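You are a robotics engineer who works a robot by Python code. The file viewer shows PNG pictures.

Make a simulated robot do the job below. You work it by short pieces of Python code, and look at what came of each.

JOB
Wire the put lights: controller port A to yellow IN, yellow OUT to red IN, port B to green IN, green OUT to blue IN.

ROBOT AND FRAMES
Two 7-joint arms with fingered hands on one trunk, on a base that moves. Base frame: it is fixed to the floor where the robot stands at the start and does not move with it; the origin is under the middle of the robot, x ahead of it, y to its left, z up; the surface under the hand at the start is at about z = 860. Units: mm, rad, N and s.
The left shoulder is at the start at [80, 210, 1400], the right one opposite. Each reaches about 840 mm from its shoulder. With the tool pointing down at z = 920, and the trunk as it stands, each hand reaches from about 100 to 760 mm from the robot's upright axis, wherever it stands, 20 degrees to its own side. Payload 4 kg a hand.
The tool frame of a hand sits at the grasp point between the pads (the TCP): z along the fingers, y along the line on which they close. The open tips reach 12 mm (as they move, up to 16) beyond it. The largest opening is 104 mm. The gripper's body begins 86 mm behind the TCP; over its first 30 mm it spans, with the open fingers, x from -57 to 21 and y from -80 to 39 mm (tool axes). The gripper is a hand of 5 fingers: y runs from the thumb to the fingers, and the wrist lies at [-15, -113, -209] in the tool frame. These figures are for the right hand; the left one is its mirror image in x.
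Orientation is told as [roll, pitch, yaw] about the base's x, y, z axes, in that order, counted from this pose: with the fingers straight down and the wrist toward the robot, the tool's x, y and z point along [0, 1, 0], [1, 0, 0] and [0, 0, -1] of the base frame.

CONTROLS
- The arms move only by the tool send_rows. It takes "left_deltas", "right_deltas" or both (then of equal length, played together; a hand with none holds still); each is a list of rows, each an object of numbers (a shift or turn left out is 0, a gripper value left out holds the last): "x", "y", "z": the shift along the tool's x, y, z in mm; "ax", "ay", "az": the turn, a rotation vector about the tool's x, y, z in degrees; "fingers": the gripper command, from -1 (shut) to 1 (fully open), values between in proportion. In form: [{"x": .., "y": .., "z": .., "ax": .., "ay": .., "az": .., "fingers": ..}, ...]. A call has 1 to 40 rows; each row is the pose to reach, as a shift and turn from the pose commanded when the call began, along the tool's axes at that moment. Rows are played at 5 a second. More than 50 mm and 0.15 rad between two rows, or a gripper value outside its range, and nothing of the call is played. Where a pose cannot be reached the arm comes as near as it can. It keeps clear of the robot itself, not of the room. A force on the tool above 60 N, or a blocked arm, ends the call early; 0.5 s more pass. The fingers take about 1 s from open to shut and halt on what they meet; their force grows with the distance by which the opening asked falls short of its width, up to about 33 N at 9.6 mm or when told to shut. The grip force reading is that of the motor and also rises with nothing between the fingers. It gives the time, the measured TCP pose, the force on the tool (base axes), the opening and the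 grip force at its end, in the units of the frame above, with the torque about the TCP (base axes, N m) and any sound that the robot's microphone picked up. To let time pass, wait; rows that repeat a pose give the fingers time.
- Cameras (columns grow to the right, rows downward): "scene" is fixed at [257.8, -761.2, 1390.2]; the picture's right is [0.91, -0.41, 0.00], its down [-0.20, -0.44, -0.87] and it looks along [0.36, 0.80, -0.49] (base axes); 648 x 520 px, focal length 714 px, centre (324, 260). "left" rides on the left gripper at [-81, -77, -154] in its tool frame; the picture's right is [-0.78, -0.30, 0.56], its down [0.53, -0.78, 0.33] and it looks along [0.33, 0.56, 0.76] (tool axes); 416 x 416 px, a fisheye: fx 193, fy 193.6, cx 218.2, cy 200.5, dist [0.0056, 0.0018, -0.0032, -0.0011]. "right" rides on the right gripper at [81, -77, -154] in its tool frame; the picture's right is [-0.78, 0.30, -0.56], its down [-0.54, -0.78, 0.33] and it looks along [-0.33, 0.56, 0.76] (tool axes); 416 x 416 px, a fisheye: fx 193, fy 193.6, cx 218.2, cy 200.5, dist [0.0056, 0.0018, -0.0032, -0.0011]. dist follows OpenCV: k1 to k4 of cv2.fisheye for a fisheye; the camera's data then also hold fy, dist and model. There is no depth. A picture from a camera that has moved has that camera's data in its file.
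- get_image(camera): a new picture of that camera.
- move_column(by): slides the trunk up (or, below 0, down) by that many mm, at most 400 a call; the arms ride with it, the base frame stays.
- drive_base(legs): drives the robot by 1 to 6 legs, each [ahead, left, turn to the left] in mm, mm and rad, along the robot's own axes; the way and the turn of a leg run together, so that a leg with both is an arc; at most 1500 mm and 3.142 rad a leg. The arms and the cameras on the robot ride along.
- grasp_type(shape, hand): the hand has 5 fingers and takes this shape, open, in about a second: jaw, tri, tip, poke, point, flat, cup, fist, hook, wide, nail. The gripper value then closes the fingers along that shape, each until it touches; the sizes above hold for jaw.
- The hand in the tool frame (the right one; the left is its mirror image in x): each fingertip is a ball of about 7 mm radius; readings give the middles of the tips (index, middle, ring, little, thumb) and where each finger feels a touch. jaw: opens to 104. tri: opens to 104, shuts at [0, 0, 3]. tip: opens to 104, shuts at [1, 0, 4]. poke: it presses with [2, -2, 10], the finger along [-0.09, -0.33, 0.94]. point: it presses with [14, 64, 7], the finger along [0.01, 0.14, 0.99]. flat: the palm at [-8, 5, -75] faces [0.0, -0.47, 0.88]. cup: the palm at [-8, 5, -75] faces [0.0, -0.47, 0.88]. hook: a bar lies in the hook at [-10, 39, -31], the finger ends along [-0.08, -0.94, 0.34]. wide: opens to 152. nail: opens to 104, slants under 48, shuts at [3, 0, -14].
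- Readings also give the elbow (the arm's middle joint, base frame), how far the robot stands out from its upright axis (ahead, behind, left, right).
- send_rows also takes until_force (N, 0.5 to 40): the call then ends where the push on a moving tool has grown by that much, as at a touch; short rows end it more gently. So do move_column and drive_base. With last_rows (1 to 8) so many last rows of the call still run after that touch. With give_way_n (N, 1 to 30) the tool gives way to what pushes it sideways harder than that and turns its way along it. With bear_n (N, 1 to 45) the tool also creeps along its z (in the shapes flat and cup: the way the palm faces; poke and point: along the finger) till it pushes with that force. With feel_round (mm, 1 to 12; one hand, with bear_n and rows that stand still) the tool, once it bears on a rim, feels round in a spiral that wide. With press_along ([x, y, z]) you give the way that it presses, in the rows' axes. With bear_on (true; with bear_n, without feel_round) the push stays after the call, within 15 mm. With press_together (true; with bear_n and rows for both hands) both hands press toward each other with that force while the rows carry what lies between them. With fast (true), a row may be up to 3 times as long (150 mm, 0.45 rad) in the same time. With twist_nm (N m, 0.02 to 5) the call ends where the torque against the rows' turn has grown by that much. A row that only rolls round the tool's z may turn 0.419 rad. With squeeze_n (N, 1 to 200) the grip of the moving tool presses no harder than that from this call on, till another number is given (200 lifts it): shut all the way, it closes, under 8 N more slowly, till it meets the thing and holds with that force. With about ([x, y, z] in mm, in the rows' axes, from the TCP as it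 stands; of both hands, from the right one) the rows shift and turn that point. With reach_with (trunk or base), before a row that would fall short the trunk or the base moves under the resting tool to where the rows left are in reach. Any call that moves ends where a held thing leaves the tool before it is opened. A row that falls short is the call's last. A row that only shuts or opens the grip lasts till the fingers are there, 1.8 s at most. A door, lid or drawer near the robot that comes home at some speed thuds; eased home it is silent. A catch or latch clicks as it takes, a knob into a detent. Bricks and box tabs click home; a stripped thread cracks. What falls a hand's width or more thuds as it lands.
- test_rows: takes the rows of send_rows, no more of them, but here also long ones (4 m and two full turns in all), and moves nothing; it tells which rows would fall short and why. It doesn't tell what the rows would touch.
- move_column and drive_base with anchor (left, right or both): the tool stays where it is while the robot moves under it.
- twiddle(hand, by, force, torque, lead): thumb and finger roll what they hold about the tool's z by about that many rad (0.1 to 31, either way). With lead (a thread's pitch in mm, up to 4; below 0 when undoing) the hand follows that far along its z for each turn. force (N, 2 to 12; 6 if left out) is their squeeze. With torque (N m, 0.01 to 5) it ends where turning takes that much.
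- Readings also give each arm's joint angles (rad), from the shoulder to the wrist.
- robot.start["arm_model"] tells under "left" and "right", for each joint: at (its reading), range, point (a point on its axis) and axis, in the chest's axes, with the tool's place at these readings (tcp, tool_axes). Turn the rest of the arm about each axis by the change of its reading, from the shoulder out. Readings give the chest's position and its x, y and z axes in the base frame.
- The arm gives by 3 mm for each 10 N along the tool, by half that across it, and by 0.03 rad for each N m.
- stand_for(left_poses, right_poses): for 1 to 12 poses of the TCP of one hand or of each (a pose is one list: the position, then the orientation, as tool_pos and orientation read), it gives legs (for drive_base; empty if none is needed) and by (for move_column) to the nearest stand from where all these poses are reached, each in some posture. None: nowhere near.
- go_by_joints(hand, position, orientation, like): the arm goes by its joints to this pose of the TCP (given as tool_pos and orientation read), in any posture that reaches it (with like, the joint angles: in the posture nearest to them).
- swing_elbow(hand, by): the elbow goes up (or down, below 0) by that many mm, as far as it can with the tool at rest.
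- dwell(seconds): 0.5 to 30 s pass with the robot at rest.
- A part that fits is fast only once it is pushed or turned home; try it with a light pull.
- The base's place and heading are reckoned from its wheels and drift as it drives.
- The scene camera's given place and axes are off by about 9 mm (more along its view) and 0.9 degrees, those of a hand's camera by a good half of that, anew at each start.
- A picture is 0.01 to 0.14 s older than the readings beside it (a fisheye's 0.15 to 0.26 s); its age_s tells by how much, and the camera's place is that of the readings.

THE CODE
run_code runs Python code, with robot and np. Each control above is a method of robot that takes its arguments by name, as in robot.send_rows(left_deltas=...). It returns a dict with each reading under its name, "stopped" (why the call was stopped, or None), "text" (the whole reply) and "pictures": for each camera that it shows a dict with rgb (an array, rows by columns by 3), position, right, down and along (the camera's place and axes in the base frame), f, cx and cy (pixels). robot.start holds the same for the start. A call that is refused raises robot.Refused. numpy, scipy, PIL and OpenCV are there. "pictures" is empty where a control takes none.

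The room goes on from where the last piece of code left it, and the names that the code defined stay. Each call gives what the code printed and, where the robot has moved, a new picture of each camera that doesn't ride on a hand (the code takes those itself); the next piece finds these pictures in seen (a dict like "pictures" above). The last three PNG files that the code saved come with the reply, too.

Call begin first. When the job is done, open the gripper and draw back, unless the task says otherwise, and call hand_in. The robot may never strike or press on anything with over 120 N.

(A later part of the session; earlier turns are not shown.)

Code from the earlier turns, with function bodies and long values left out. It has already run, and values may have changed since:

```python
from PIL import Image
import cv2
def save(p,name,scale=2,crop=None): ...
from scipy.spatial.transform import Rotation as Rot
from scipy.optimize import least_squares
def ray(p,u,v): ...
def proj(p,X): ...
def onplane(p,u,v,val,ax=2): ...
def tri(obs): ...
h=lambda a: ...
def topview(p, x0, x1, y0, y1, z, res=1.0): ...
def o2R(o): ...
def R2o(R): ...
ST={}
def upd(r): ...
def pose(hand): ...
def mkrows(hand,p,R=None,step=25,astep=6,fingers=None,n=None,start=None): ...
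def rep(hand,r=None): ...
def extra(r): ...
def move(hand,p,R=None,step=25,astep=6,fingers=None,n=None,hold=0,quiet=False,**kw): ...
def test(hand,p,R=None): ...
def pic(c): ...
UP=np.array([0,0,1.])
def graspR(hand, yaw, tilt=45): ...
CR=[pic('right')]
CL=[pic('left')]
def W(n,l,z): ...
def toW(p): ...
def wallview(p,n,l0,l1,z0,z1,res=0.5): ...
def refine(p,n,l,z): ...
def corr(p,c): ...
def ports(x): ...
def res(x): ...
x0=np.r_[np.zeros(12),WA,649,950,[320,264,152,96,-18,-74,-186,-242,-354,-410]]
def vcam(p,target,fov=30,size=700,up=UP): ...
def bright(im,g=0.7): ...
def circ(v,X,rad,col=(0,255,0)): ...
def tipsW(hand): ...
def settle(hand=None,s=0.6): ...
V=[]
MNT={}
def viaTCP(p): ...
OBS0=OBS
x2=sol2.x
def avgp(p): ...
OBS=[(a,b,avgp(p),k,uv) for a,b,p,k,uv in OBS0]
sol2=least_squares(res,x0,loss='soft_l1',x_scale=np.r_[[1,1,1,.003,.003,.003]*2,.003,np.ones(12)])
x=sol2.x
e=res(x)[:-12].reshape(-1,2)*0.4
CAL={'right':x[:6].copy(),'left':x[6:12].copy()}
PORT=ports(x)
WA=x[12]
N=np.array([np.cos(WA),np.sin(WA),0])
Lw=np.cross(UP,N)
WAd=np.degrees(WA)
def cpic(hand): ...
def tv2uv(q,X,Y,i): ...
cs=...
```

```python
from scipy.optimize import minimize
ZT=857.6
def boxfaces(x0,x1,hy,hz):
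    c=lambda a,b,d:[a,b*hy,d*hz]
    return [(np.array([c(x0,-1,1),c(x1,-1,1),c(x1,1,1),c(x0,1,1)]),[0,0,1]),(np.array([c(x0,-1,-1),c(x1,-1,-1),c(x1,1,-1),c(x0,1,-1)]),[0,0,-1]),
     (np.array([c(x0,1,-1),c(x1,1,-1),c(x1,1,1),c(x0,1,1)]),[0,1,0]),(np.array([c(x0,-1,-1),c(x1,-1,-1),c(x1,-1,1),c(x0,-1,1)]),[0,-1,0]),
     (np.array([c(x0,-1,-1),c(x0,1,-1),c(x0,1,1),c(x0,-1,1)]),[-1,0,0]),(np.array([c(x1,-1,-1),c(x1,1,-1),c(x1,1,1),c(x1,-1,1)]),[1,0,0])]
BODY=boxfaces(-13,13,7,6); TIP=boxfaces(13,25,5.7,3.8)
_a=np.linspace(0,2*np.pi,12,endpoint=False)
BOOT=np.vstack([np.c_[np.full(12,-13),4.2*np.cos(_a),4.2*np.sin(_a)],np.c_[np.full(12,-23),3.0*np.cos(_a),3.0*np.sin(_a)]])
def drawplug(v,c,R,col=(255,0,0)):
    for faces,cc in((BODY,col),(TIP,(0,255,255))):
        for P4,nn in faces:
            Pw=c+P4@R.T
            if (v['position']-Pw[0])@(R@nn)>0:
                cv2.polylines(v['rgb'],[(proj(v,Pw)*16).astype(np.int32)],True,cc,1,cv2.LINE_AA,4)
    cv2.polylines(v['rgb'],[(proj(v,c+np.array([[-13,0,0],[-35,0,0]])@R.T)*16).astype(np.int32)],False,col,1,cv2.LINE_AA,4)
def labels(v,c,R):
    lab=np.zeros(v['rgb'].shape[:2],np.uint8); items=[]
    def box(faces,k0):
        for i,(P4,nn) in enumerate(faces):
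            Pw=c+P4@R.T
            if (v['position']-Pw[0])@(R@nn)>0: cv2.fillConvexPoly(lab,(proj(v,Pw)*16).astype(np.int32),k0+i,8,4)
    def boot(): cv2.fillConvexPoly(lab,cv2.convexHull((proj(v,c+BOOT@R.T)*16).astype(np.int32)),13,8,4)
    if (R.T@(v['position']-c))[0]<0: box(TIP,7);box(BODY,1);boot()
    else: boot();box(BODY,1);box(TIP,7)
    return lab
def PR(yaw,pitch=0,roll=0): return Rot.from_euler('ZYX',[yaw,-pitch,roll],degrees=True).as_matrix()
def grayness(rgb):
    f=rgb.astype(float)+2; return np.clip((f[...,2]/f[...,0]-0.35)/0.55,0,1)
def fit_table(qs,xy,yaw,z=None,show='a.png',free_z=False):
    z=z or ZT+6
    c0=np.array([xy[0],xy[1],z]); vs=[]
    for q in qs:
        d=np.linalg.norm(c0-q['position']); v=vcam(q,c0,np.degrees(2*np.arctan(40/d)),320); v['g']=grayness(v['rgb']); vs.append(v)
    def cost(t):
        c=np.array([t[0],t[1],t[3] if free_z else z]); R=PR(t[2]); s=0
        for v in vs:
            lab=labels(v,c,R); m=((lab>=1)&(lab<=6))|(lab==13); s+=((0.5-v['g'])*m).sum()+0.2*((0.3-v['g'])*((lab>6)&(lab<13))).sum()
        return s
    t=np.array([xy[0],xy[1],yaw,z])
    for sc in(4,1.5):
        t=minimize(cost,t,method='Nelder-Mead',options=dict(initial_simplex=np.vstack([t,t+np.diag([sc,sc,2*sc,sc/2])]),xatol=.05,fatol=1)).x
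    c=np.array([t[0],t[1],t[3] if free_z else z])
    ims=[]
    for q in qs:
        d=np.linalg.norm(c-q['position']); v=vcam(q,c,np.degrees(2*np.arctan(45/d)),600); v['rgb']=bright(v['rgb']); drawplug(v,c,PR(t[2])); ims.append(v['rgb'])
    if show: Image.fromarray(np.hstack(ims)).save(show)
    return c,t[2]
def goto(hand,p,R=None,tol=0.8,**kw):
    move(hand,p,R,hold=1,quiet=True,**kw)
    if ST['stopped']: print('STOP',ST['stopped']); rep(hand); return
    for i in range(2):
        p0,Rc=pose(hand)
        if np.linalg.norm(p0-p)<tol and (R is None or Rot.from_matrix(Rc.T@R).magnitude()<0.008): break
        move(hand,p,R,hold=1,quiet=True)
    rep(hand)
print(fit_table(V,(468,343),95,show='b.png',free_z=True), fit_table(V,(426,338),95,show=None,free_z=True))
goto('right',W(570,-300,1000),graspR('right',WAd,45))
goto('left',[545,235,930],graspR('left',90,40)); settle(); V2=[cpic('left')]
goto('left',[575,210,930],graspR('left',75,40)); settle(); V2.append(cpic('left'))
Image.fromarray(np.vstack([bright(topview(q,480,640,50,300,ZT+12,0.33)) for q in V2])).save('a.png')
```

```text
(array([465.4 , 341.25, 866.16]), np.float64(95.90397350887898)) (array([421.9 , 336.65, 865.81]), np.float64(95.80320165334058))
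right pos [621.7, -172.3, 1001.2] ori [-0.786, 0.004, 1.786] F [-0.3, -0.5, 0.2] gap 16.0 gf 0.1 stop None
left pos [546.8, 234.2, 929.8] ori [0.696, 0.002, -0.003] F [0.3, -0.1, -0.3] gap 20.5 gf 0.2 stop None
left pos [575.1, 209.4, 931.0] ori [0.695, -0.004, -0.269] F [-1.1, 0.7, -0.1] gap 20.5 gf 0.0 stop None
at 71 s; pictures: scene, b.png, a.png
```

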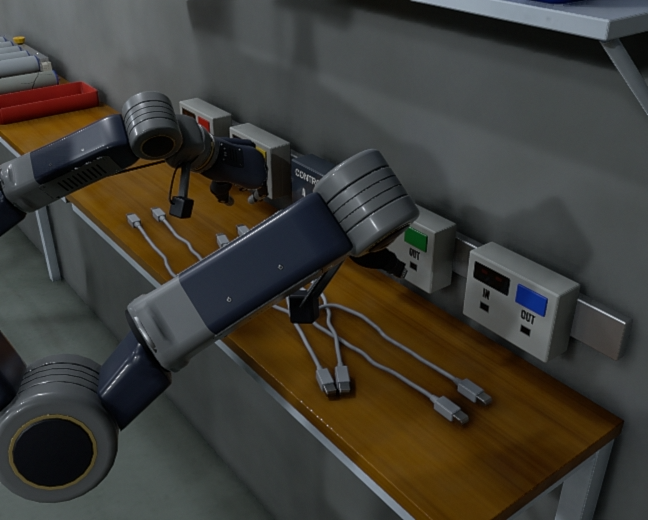

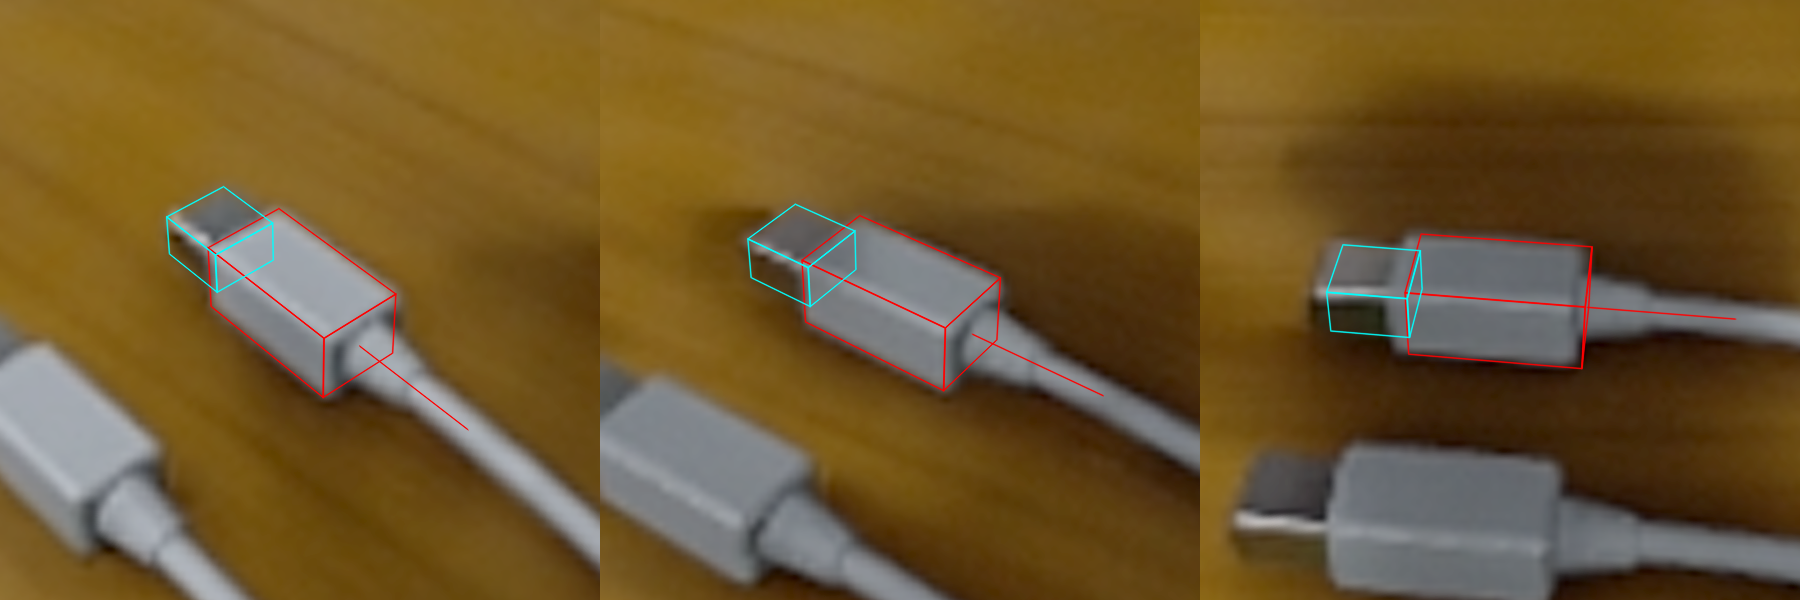

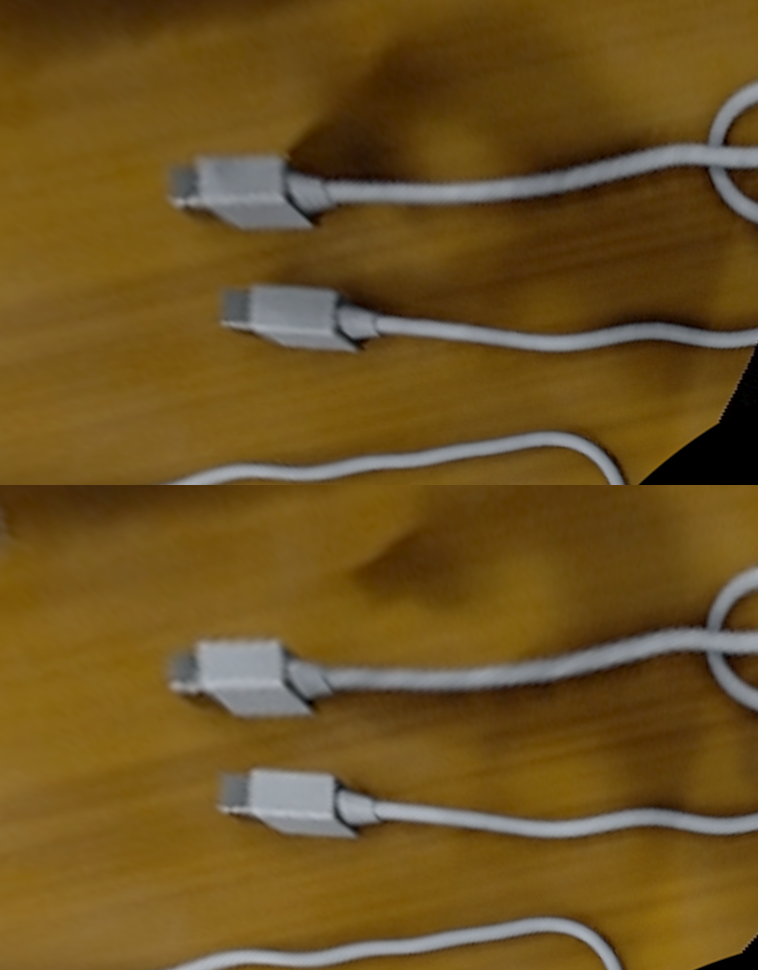

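```python
ZT=859
c,yaw=fit_table(V2,(582,220),89,show='b.png',free_z=True); print(c,yaw,toW(c))
c,yaw=fit_table(V2,(582,220),89,show='b.png'); print(c,yaw)
PIN=np.array([0,0,3.7])
def fv(yaw): return np.array([np.cos(np.radians(yaw)),np.sin(np.radians(yaw)),0])
def gpose(hand,c,yaw,z,tilt=50,back=2):
    R=graspR(hand,yaw,tilt); p=np.array([c[0],c[1],z])-back*fv(yaw)-R@PIN; return p,R
def look(hand,target=None,half=50,size=700,plug=None,tips=True,g=0.6,q=None):
    q=q or cpic(hand); 
    if target is None: target=pose(hand)[0]
    d=np.linalg.norm(target-q['position']); v=vcam(q,target,np.degrees(2*np.arctan(half/d)),size); v['rgb']=bright(v['rgb'],g)
    if plug is not None: drawplug(v,*plug)
    return q,v
p,R=gpose('left',c,yaw,890)
goto('left',p,R,fingers=-0.5); settle()
q=cpic('left'); print(fit_table([q],c[:2],yaw,show='a.png')); print(tipsW('left'))
save(q,'left.png',2.5)
```

```text
[579.49 219.24 865.7 ] 90.56955590741579 [612.72  91.91 865.7 ]
[580.16 219.86 865.  ] 91.16863980358275
left pos [579.6, 214.3, 892.7] ori [0.869, -0.002, 0.02] F [-0.2, 1.2, 0.3] gap 25.4 gf 0.0 stop None
(array([579.34, 220.61, 865.  ]), np.float64(92.1167930894872))
(array([600.04, 217.89, 890.02]), array([558.27, 216.06, 891.11]))
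at 74 s; pictures: scene, b.png, a.png, left.png
```

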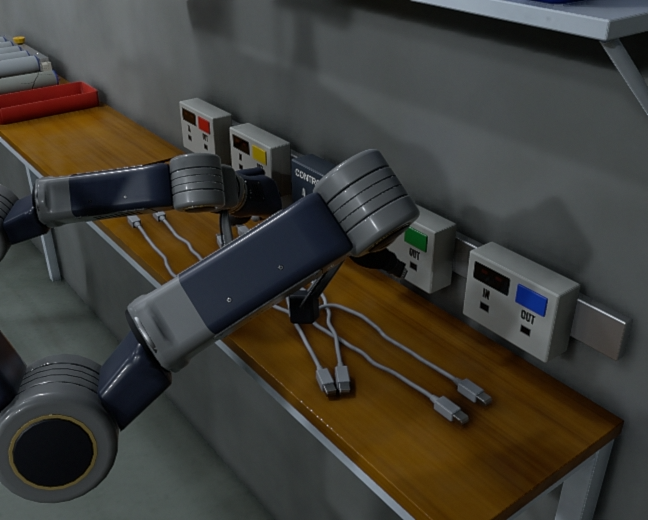

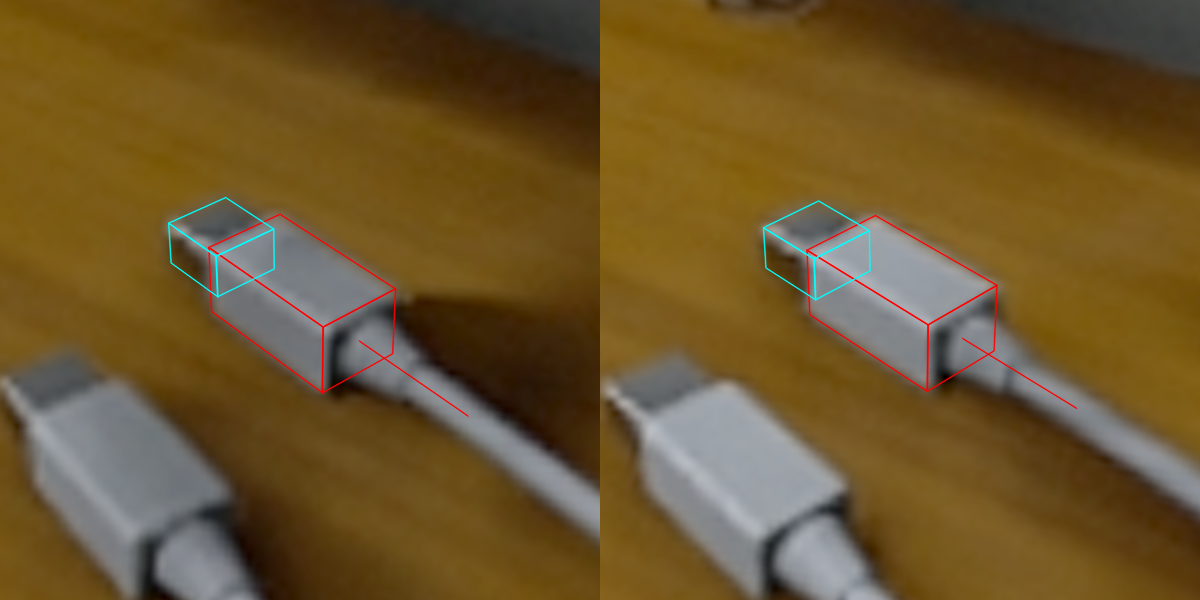

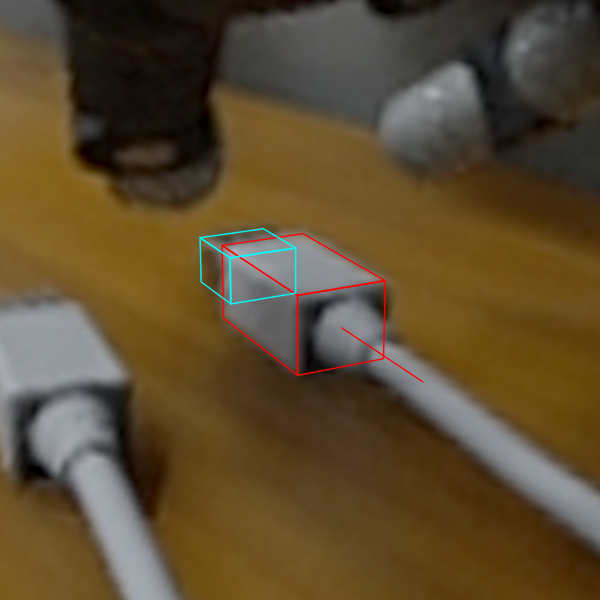

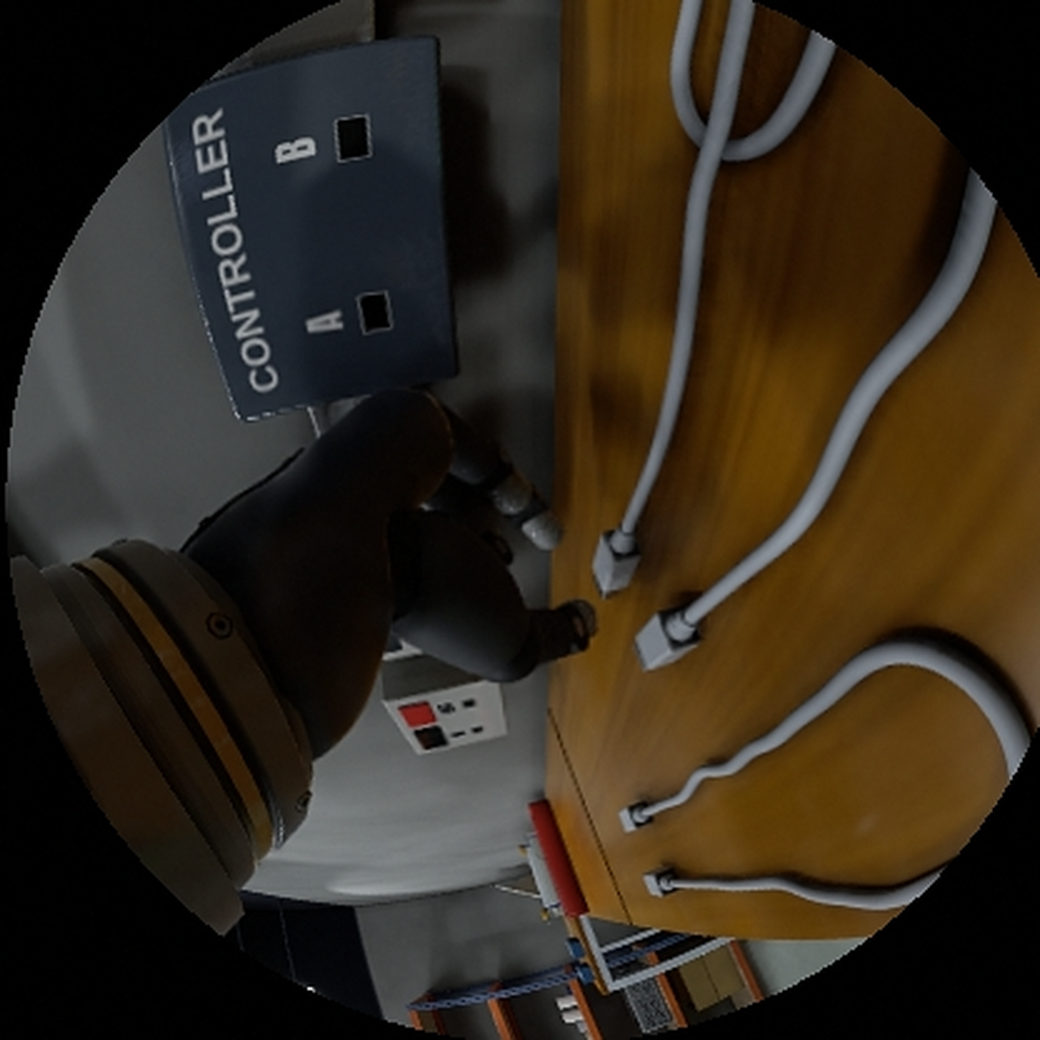

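```python
c=np.array([580,220.3,865]); yaw=91
p,R=gpose('left',c,yaw,862)
r=move('left',p,R,step=3,until_force=2.5)
print(tipsW('left'))
q,v=look('left',c,plug=(c,PR(yaw))); Image.fromarray(v['rgb']).save('a.png'); print(r['text'])
```

```text
left pos [581.4, 215.5, 870.5] ori [0.875, -0.004, 0.019] F [-0.5, 0.1, 0.2] gap 27.0 gf 0.0 stop stopped in row 10 (left hand): the force on the tool changed by as much as was asked; the commanded pose now lies on the row's line, as far along as the tool got
  > left_touch: [-, -, -, -, [-3.0, -23.8, 11.8]]
  > stopped in row 10 (left hand): the force on the tool changed by as much as was asked; the commanded pose now lies on the row's line, as far along as the tool got
(array([601.64, 219.19, 867.82]), array([559.87, 217.36, 868.91]))
t: 76.2
left_tool_pos: [581.4, 215.5, 870.5]
left_orientation: [0.875, -0.004, 0.019]
left_ft_force: [-0.5, 0.1, 0.2]
left_ft_torque: [0.01, 0.04, 0.0]
left_finger_gap: 27.0
left_finger_force: 0.0
left_shape: tip
left_fingertips: [[0.0, 20.3, 4.3], [9.5, -3.7, -46.7], [25.3, -7.1, -55.8], [35.5, -8.0, -62.0], [0.3, -21.5, 2.7]]
left_touch: [-, -, -, -, [-3.0, -23.8, 11.8]]
left_joint angles: [-0.199, 0.475, -0.257, 1.187, -0.881, -1.335, 0.236]
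left_elbow: [196.6, 191.6, 975.3]
right_tool_pos: [621.4, -173.2, 1002.3]
right_orientation: [-0.787, 0.002, 1.785]
right_ft_force: [0.3, 0.2, -0.9]
right_ft_torque: [-0.01, -0.02, 0.01]
right_finger_gap: 16.0
right_finger_force: 0.0
right_shape: tip
right_fingertips: [[0.7, 14.4, 3.9], [-9.2, -2.7, -46.7], [-24.5, -7.1, -54.4], [-37.2, -8.8, -61.8], [-0.3, -14.7, 3.2]]
right_joint angles: [0.464, 0.738, -0.372, 1.326, 1.101, -1.47, -1.972]
right_elbow: [247.0, -301.3, 1016.1]
left joints allow a turn about the tool's z of: [1.92, -1.222]
trunk travel left (down, up): [-625.0, 215.0]
robot x, y, heading: [-0.8, 0.0, -0.001]
stands out: [640.0, 270.0, 285.0, 366.0]
chest position: [4.3, -0.5, 1250.5]
chest axes: [[1.0, 0.0, -0.003], [0.0, 1.0, 0.0005], [0.003, -0.0005, 1.0]]
stopped in row 10 (left hand): the force on the tool changed by as much as was asked; the commanded pose now lies on the row's line, as far along as the tool got
at 76 s; pictures: scene, a.png
```

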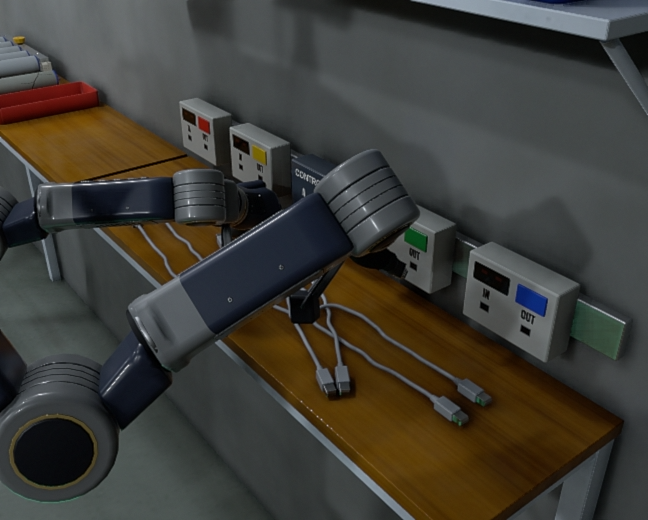

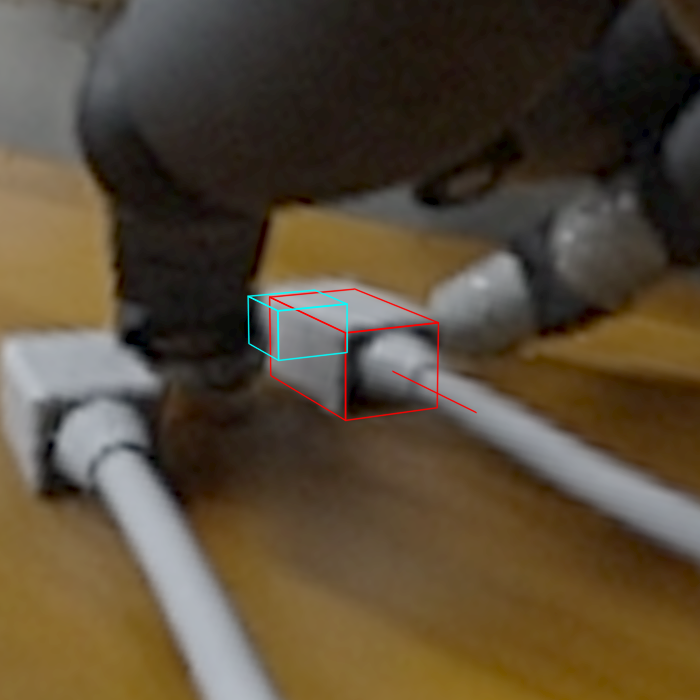

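```python
ZT=860.3
def grip(hand,sq=20):
    r=upd(robot.send_rows(**{hand+'_deltas':[{'fingers':-1}]*2},squeeze_n=6)); rep(hand); 
    r=upd(robot.send_rows(**{hand+'_deltas':[{'fingers':-1}]*3},squeeze_n=sq)); rep(hand); extra(r); print(r[hand+'_fingertips'])
grip('left')
q,v1=look('left',half=40)
p0,R=pose('left'); r=move('left',p0+[0,0,40],step=8,hold=2)
print(r['left_fingertips'])
q,v2=look('left',half=40)
Image.fromarray(np.hstack([v1['rgb'],v2['rgb']])).save('a.png')
```

```text
left pos [581.2, 215.6, 870.8] ori [0.875, -0.004, 0.019] F [0.7, 0.0, 2.0] gap 12.0 gf 2.6 stop None
left pos [581.1, 215.3, 870.7] ori [0.875, -0.004, 0.019] F [0.2, -0.6, 0.3] gap 12.5 gf 9.5 stop None
  > left_touch: [[-1.1, 7.7, 5.1], -, -, -, [0.2, -8.1, 1.8]]
[[-1.2, 10.7, 3.9], [7.6, -3.0, -57.8], [25.3, -6.3, -64.8], [37.2, -5.8, -69.7], [0.0, -14.4, 1.7]]
left pos [580.1, 216.3, 910.3] ori [0.874, -0.002, 0.019] F [0.1, -0.3, -0.4] gap 12.4 gf 9.1 stop None
  > left_touch: [[-1.1, 6.1, 3.9], -, -, -, [0.1, -8.1, 2.0]]
[[-1.2, 10.7, 3.9], [8.4, -1.5, -57.4], [25.5, -5.5, -64.2], [37.4, -5.0, -70.0], [0.0, -14.4, 1.7]]
at 80 s; pictures: scene, a.png
```

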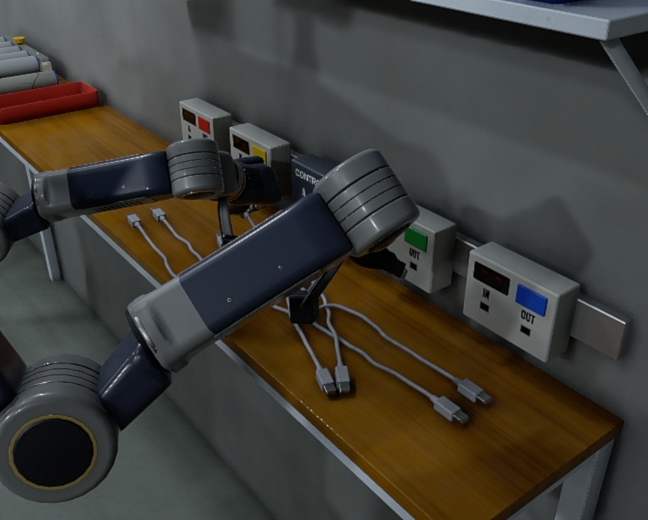

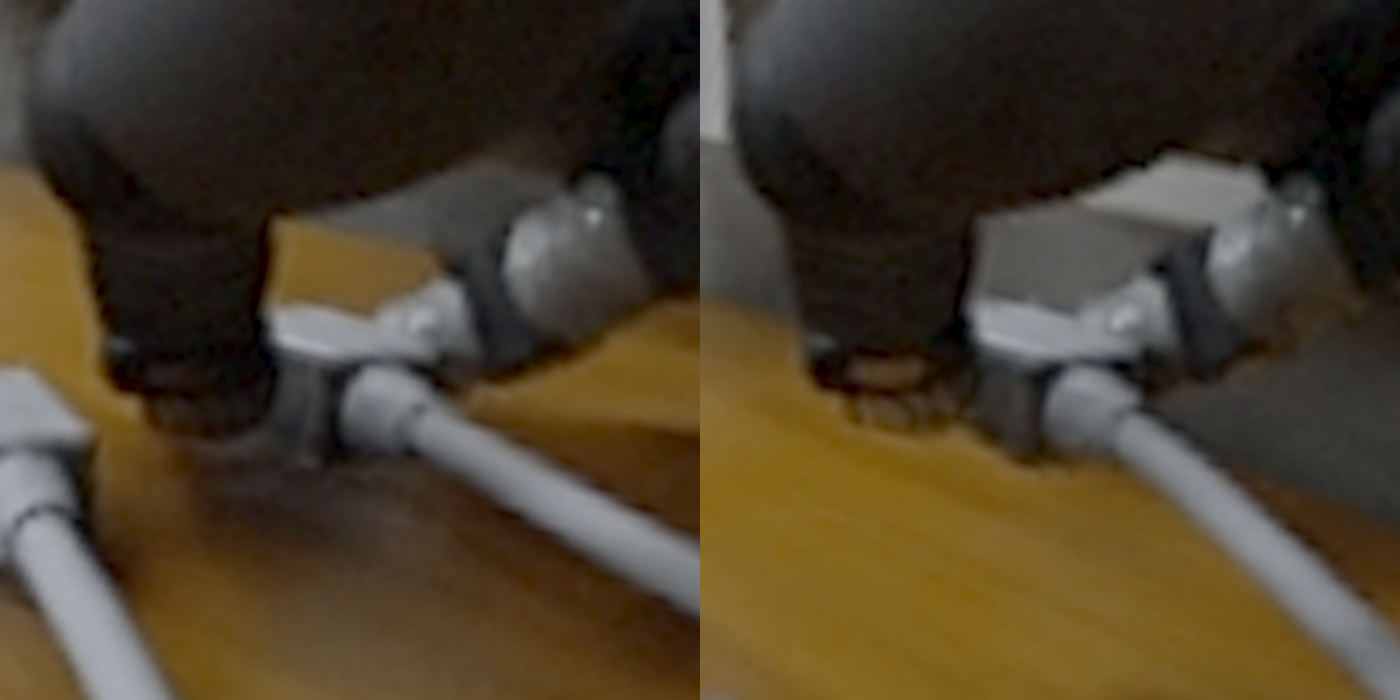

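```python
def ipose(hand,port,dn,tilt=50,dl=0,dz=0,yaw=None):
    R=graspR(hand,WAd if yaw is None else yaw,tilt); return PORT[port]-dn*N+dl*Lw+dz*UP-R@PIN,R
move('left',W(595,70,945),graspR('left',70,50),step=10,astep=3)
p,R=ipose('left','A',60); goto('left',p,R,step=8,astep=3)
goto('right',W(625,-150,965),graspR('right',WAd+5,45)); settle()
ql,v1=look('left',half=45); qr,v2=look('right',pose('left')[0],half=45)
Image.fromarray(np.hstack([v1['rgb'],v2['rgb']])).save('a.png'); save(qr,'right.png',2.5)
print(ST['left_fingertips'],ST['left_touch'])
```

```text
left pos [568.2, 193.7, 945.3] ori [0.874, 0.0, -0.346] F [1.2, -0.2, -0.5] gap 10.7 gf 9.0 stop None
  > left_touch: [[-0.7, 6.5, 4.0], -, -, -, [0.5, -7.2, 2.3]]
left pos [587.2, 118.8, 945.9] ori [0.87, 0.005, -1.357] F [-0.2, -1.2, -0.4] gap 10.7 gf 8.5 stop None
right pos [641.4, -14.0, 965.6] ori [-0.784, 0.001, 1.878] F [-0.1, -0.2, 0.1] gap 16.0 gf 0.0 stop None
[[-1.2, 10.7, 3.9], [8.4, -1.5, -57.4], [25.5, -5.5, -64.2], [37.4, -5.0, -70.0], [-0.3, -14.2, 2.7]] [[-1.5, 6.9, 3.6], None, None, None, [-0.1, -8.5, 3.0]]
at 91 s; pictures: scene, a.png, right.png
```

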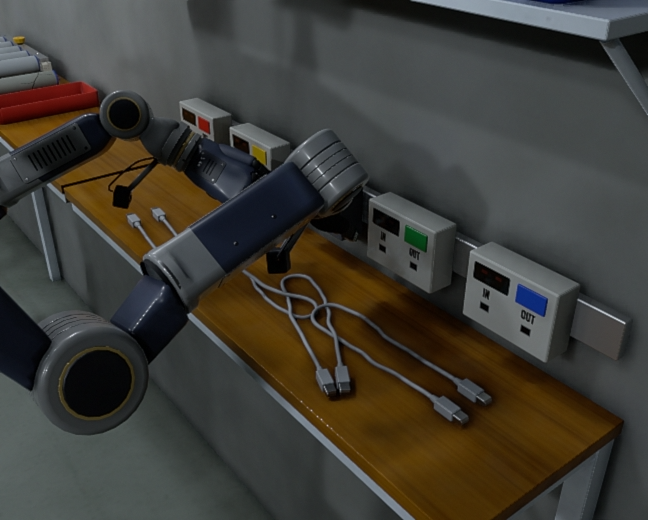

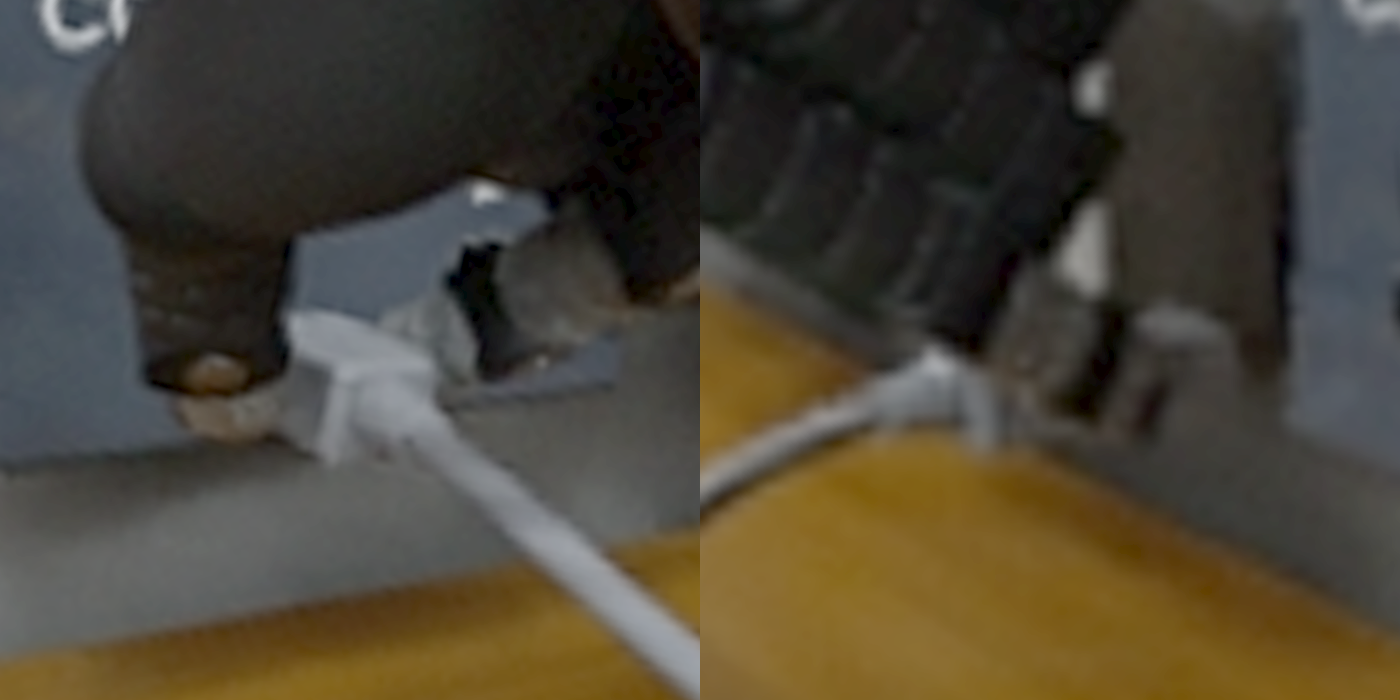

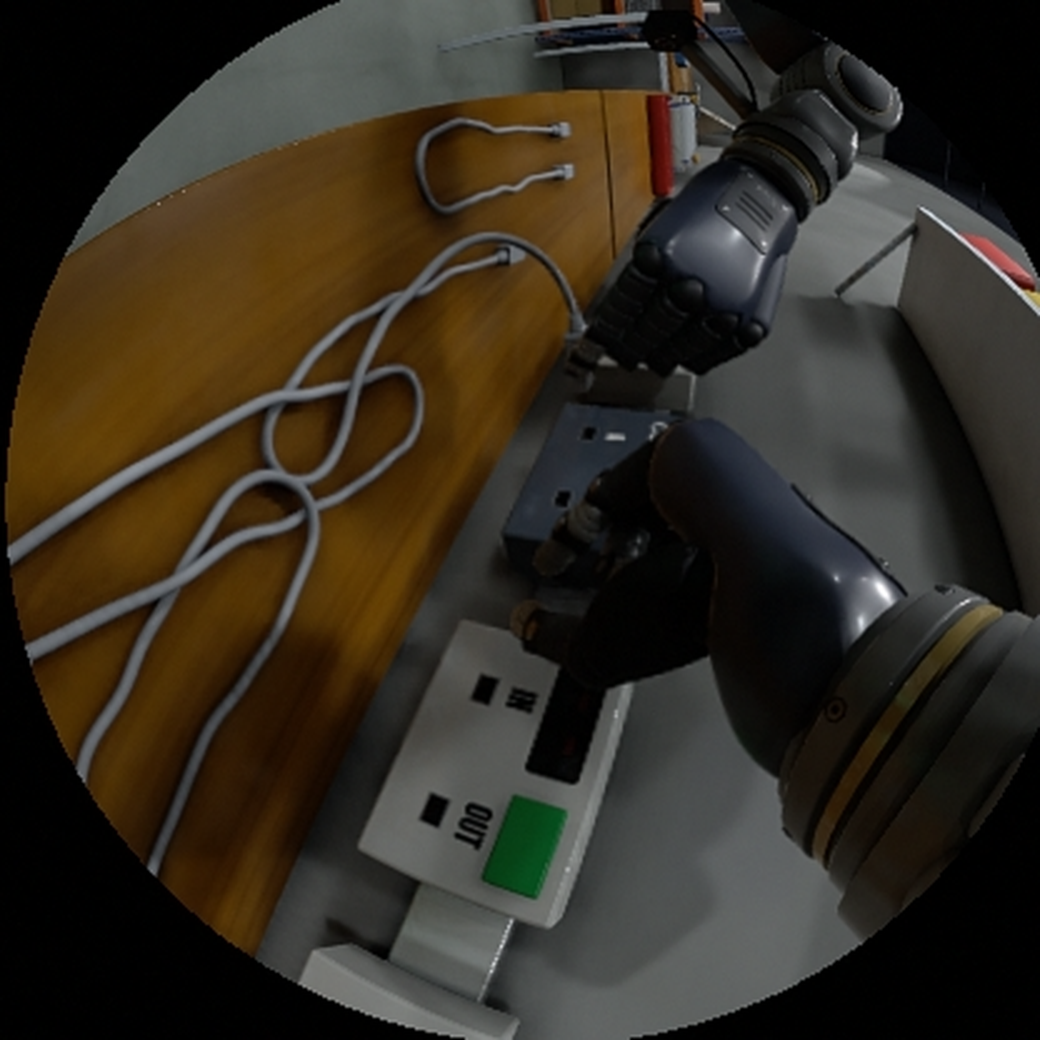

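```python
KP={'rtl':(-13,7,6),'rtr':(-13,-7,6),'rbl':(-13,7,-6),'rbr':(-13,-7,-6),'ftl':(13,7,6),'ftr':(13,-7,6),'fbl':(13,7,-6),'fbr':(13,-7,-6),'boot':(-23,0,0),
 'ttl':(25,5.5,3.6),'ttr':(25,-5.5,3.6),'tbl':(25,5.5,-3.6),'tbr':(25,-5.5,-3.6)}
def pinch(hand):
    a,b=tipsW(hand); return (a+b)/2
def fit_pts(hand,obs,yaw0):
    pc=pinch(hand); vs=list({id(v):v for v,_,_ in obs}.values())
    def f(t):
        c=t[:3];R=PR(*t[3:6]); out=[]
        for v,k,uv in obs:
            i=[id(w) for w in vs].index(id(v))
            out+=list((proj(v,c+R@np.array(KP[k],float)+t[6+3*i:9+3*i])-uv)/5)
        loc=R.T@(pc-c)
        out+=list(t[6:9]/0.3)+list(t[9:]/1.5)+[(loc[0]+2)/3,loc[1]/0.7,(loc[2]-1)/2,(t[3]-yaw0)/6,t[5]/5,t[4]/25]
        return np.array(out)
    s=least_squares(f,np.r_[pc,yaw0,0,0,np.zeros(3*len(vs))]); t=s.x
    print('c',toW(t[:3]),'ypr',t[3:6],'pinch in plug',PR(*t[3:6]).T@(pc-t[:3]),'shifts',t[6:],'cost',s.cost)
    return t[:3],PR(*t[3:6]),t
c,Rp,t=fit_pts('left',[(v1,'rtl',(335,372)),(v1,'rtr',(434,362)),(v1,'rbl',(322,462)),(v1,'boot',(427,427)),(v1,'ftl',(285,316)),(v2,'boot',(172,402)),(v2,'rbr',(290,448))],WAd)
def showfit(qs,c,Rp,t=None,name='a.png',half=35):
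    top=[];bot=[]
    for i,q in enumerate(qs):
        _,v=look(None,c,half=half,size=600,q=q); im=v['rgb'].astype(float); lo,hi=np.percentile(im,[1,99.5]); v['rgb']=np.clip((im-lo)/(hi-lo)*255,0,255).astype(np.uint8)
        top.append(v['rgb'].copy()); drawplug(v,c+(0 if t is None else t[6+3*i:9+3*i]),Rp); bot.append(v['rgb'])
    Image.fromarray(np.vstack([np.hstack(top),np.hstack(bot)])).save(name)
showfit([ql,qr],c,Rp,t)
```

```text
c [598.54  -6.99 942.04] ypr [5.67 2.46 1.69] pinch in plug [2.41 1.48 1.12] shifts [-0.04 -0.26 -0.04  0.61 -0.25  0.78] cost 20.67281638600128
at 91 s; pictures: a.png
```

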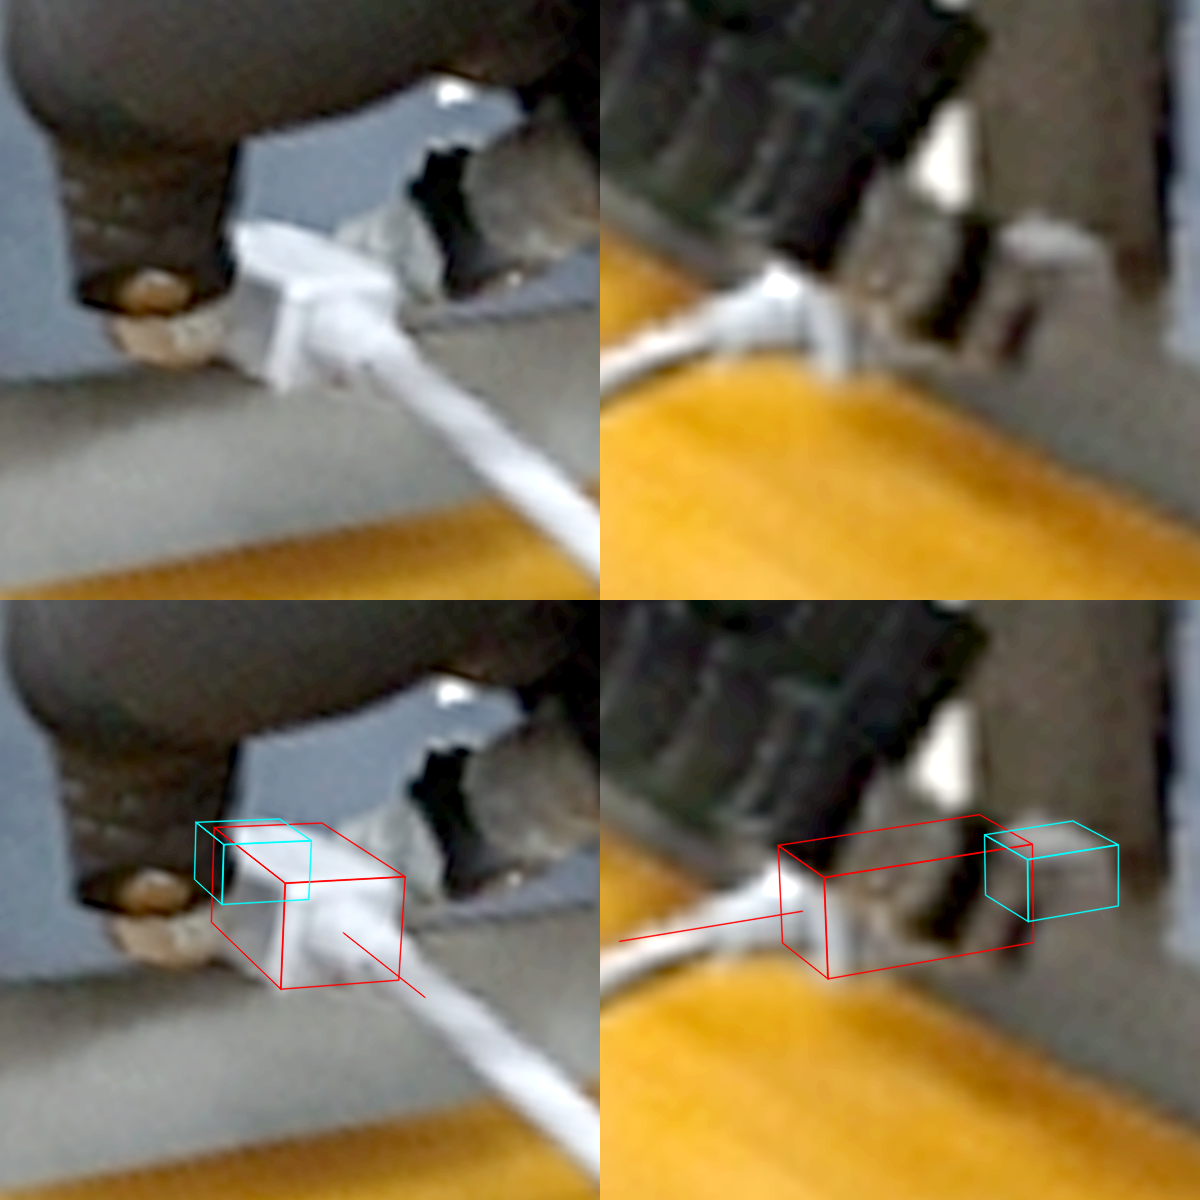

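```python
r=upd(robot.send_rows(left_deltas=[{'fingers':-1}]*4,squeeze_n=33)); rep('left'); print(r['left_fingertips'],r['left_touch'])
def apic(hand,k=6):
    qs=[cpic(hand) for _ in range(k)]; q=dict(qs[0]); q['rgb']=np.mean([a['rgb'].astype(np.float32) for a in qs],0).astype(np.float32); return q
def zoom(q,c,half=35,size=600):
    d=np.linalg.norm(c-q['position']); v=vcam(q,c,np.degrees(2*np.arctan(half/d)),size)
    im=np.clip(v['rgb'].astype(float),0,255)**0.75; lo,hi=np.percentile(im,[0.5,99.8]); v['rgb']=np.ascontiguousarray(np.clip((im-lo)/(hi-lo)*255,0,255).astype(np.uint8)); return v
goto('right',W(635,-110,945),graspR('right',WAd+5,45)); settle()
ql=apic('left');qr=apic('right'); pc=pinch('left')
v1=zoom(ql,pc,35,800);v2=zoom(qr,pc,35,800)
Image.fromarray(np.hstack([v1['rgb'],v2['rgb']])).save('a.png'); print(toW(qr['position']),toW(ql['position']),toW(pc))
```

```text
left pos [587.1, 119.1, 946.0] ori [0.87, 0.004, -1.357] F [0.2, 0.4, 0.1] gap 10.5 gf 14.7 stop None
[[-3.3, 11.5, 3.8], [8.4, -1.5, -57.4], [25.0, -3.8, -64.9], [37.4, -5.0, -70.0], [-0.6, -12.6, 2.1]] [[-1.6, 6.9, 3.9], None, None, None, [0.2, -7.2, 2.7]]
right pos [645.2, 26.2, 944.5] ori [-0.784, 0.003, 1.869] F [0.9, -0.1, -1.5] gap 16.0 gf 0.0 stop None
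[ 468.55 -204.1   999.14] [430.71  76.63 988.85] [599.8   -6.36 941.1 ]
at 95 s; pictures: scene, a.png
```

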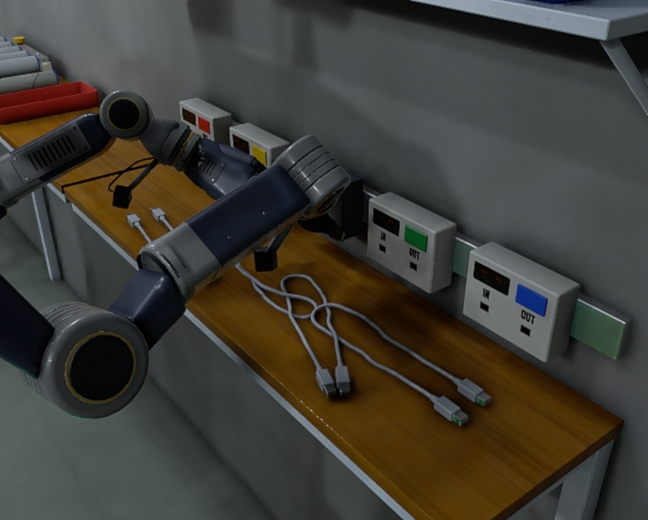

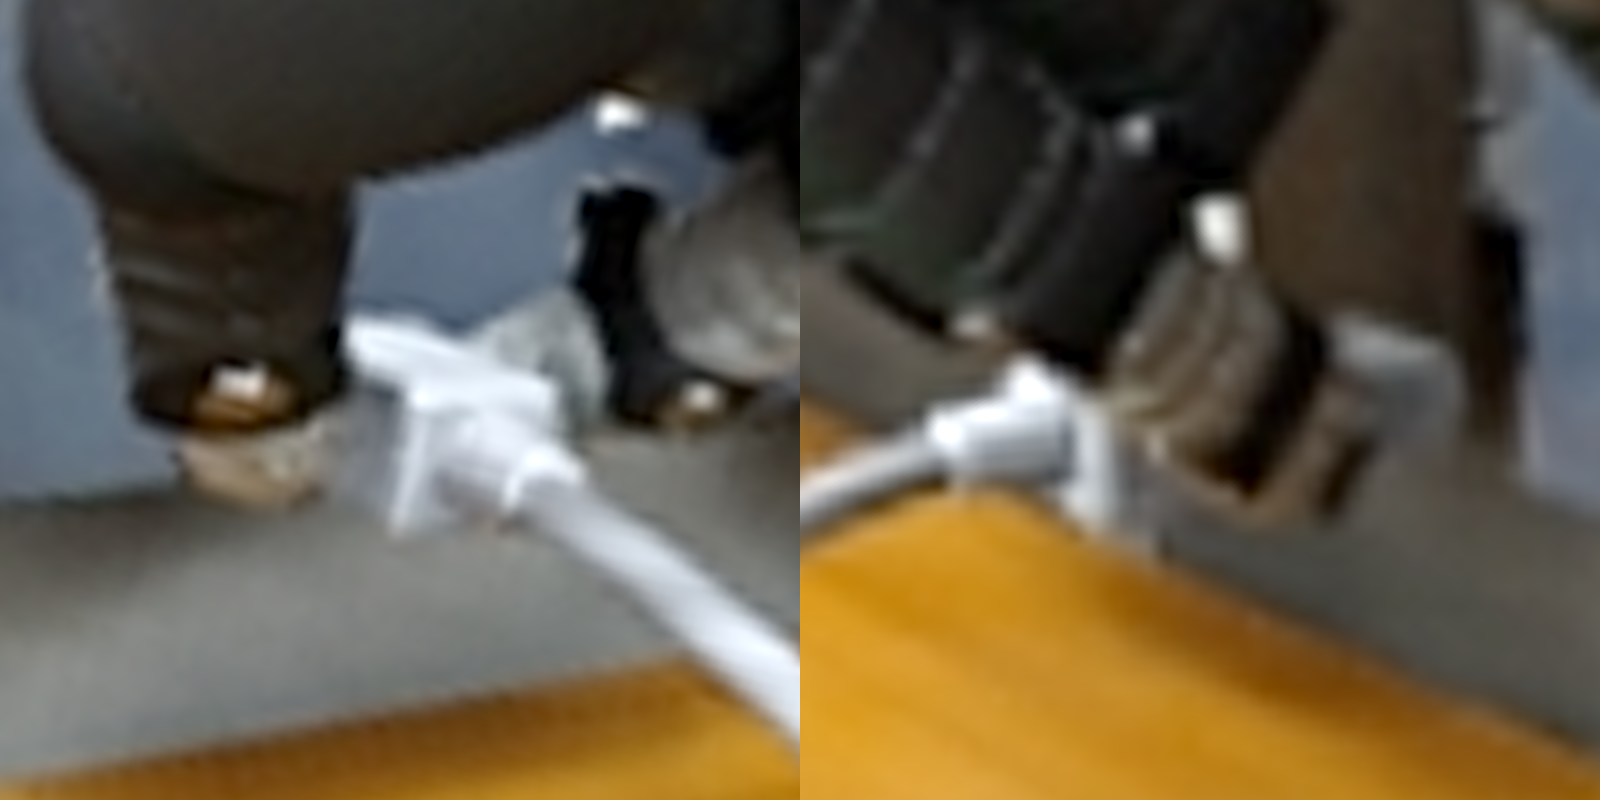

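```python
def fit_pts(hand,obs,yaw0,sig=8):
    pc=pinch(hand); vs=list({id(v):v for v,_,_ in obs}.values())
    def f(t):
        c=t[:3];R=PR(*t[3:6]); out=[]
        for v,k,uv in obs:
            i=[id(w) for w in vs].index(id(v))
            out+=list((proj(v,c+R@np.array(KP[k],float)+t[6+3*i:9+3*i])-uv)/sig)
        loc=R.T@(pc-c)
        out+=list(t[6:9]/0.7)+list(t[9:]/1.5)+[(loc[0]+2)/3,loc[1]/0.7,(loc[2]-1)/2,(t[3]-yaw0)/10,t[5]/15,t[4]/25]
        return np.array(out)
    s=least_squares(f,np.r_[pc,yaw0,0,0,np.zeros(3*len(vs))],loss='soft_l1'); t=s.x
    print('c',toW(t[:3]),'ypr',t[3:6],'pinch in plug',PR(*t[3:6]).T@(pc-t[:3]),'shifts',t[6:],'cost',s.cost)
    print('res',(f(t)[:2*len(obs)]*sig).round(0))
    return t[:3],PR(*t[3:6]),t
def showfit(qs,c,Rp,t=None,name='a.png',half=35):
    bot=[]
    for i,q in enumerate(qs):
        v=zoom(q,c,half,700); drawplug(v,c+(0 if t is None else t[6+3*i:9+3*i]),Rp); bot.append(v['rgb'])
    Image.fromarray(np.hstack(bot)).save(name)
c,Rp,t=fit_pts('left',[(v1,'rtl',(418,398)),(v1,'rtr',(560,395)),(v1,'rbl',(396,537)),(v1,'boot',(547,487)),(v1,'ftr',(428,318)),(v2,'rtl',(222,362)),(v2,'rtr',(290,398)),(v2,'rbr',(308,528)),(v2,'boot',(138,440))],WAd)
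showfit([ql,qr],c,Rp,t)
goto('right',W(600,-130,1030),graspR('right',WAd+15,45)); settle()
qr2=apic('right'); v3=zoom(qr2,pc,35,700); a=v3['rgb'].copy(); drawplug(v3,c,Rp)
Image.fromarray(np.hstack([a,v3['rgb']])).save('b.png')
```

```text
c [598.02  -6.53 939.66] ypr [11.19  1.15  3.57] pinch in plug [1.81 0.28 1.39] shifts [-0.09 -0.34 -0.1   0.06  0.12  0.16] cost 7.419124733278994
res [ -7.  -4.   4.  -8.   5.   0.  -5.   8.  -1.   2.  -8. -10.   7.  -4. -12.   3.  12.  19.]
right pos [613.5, -0.9, 1029.7] ori [-0.788, 0.004, 2.039] F [0.0, 0.1, 1.0] gap 16.0 gf 0.0 stop None
at 98 s; pictures: scene, a.png, b.png
```

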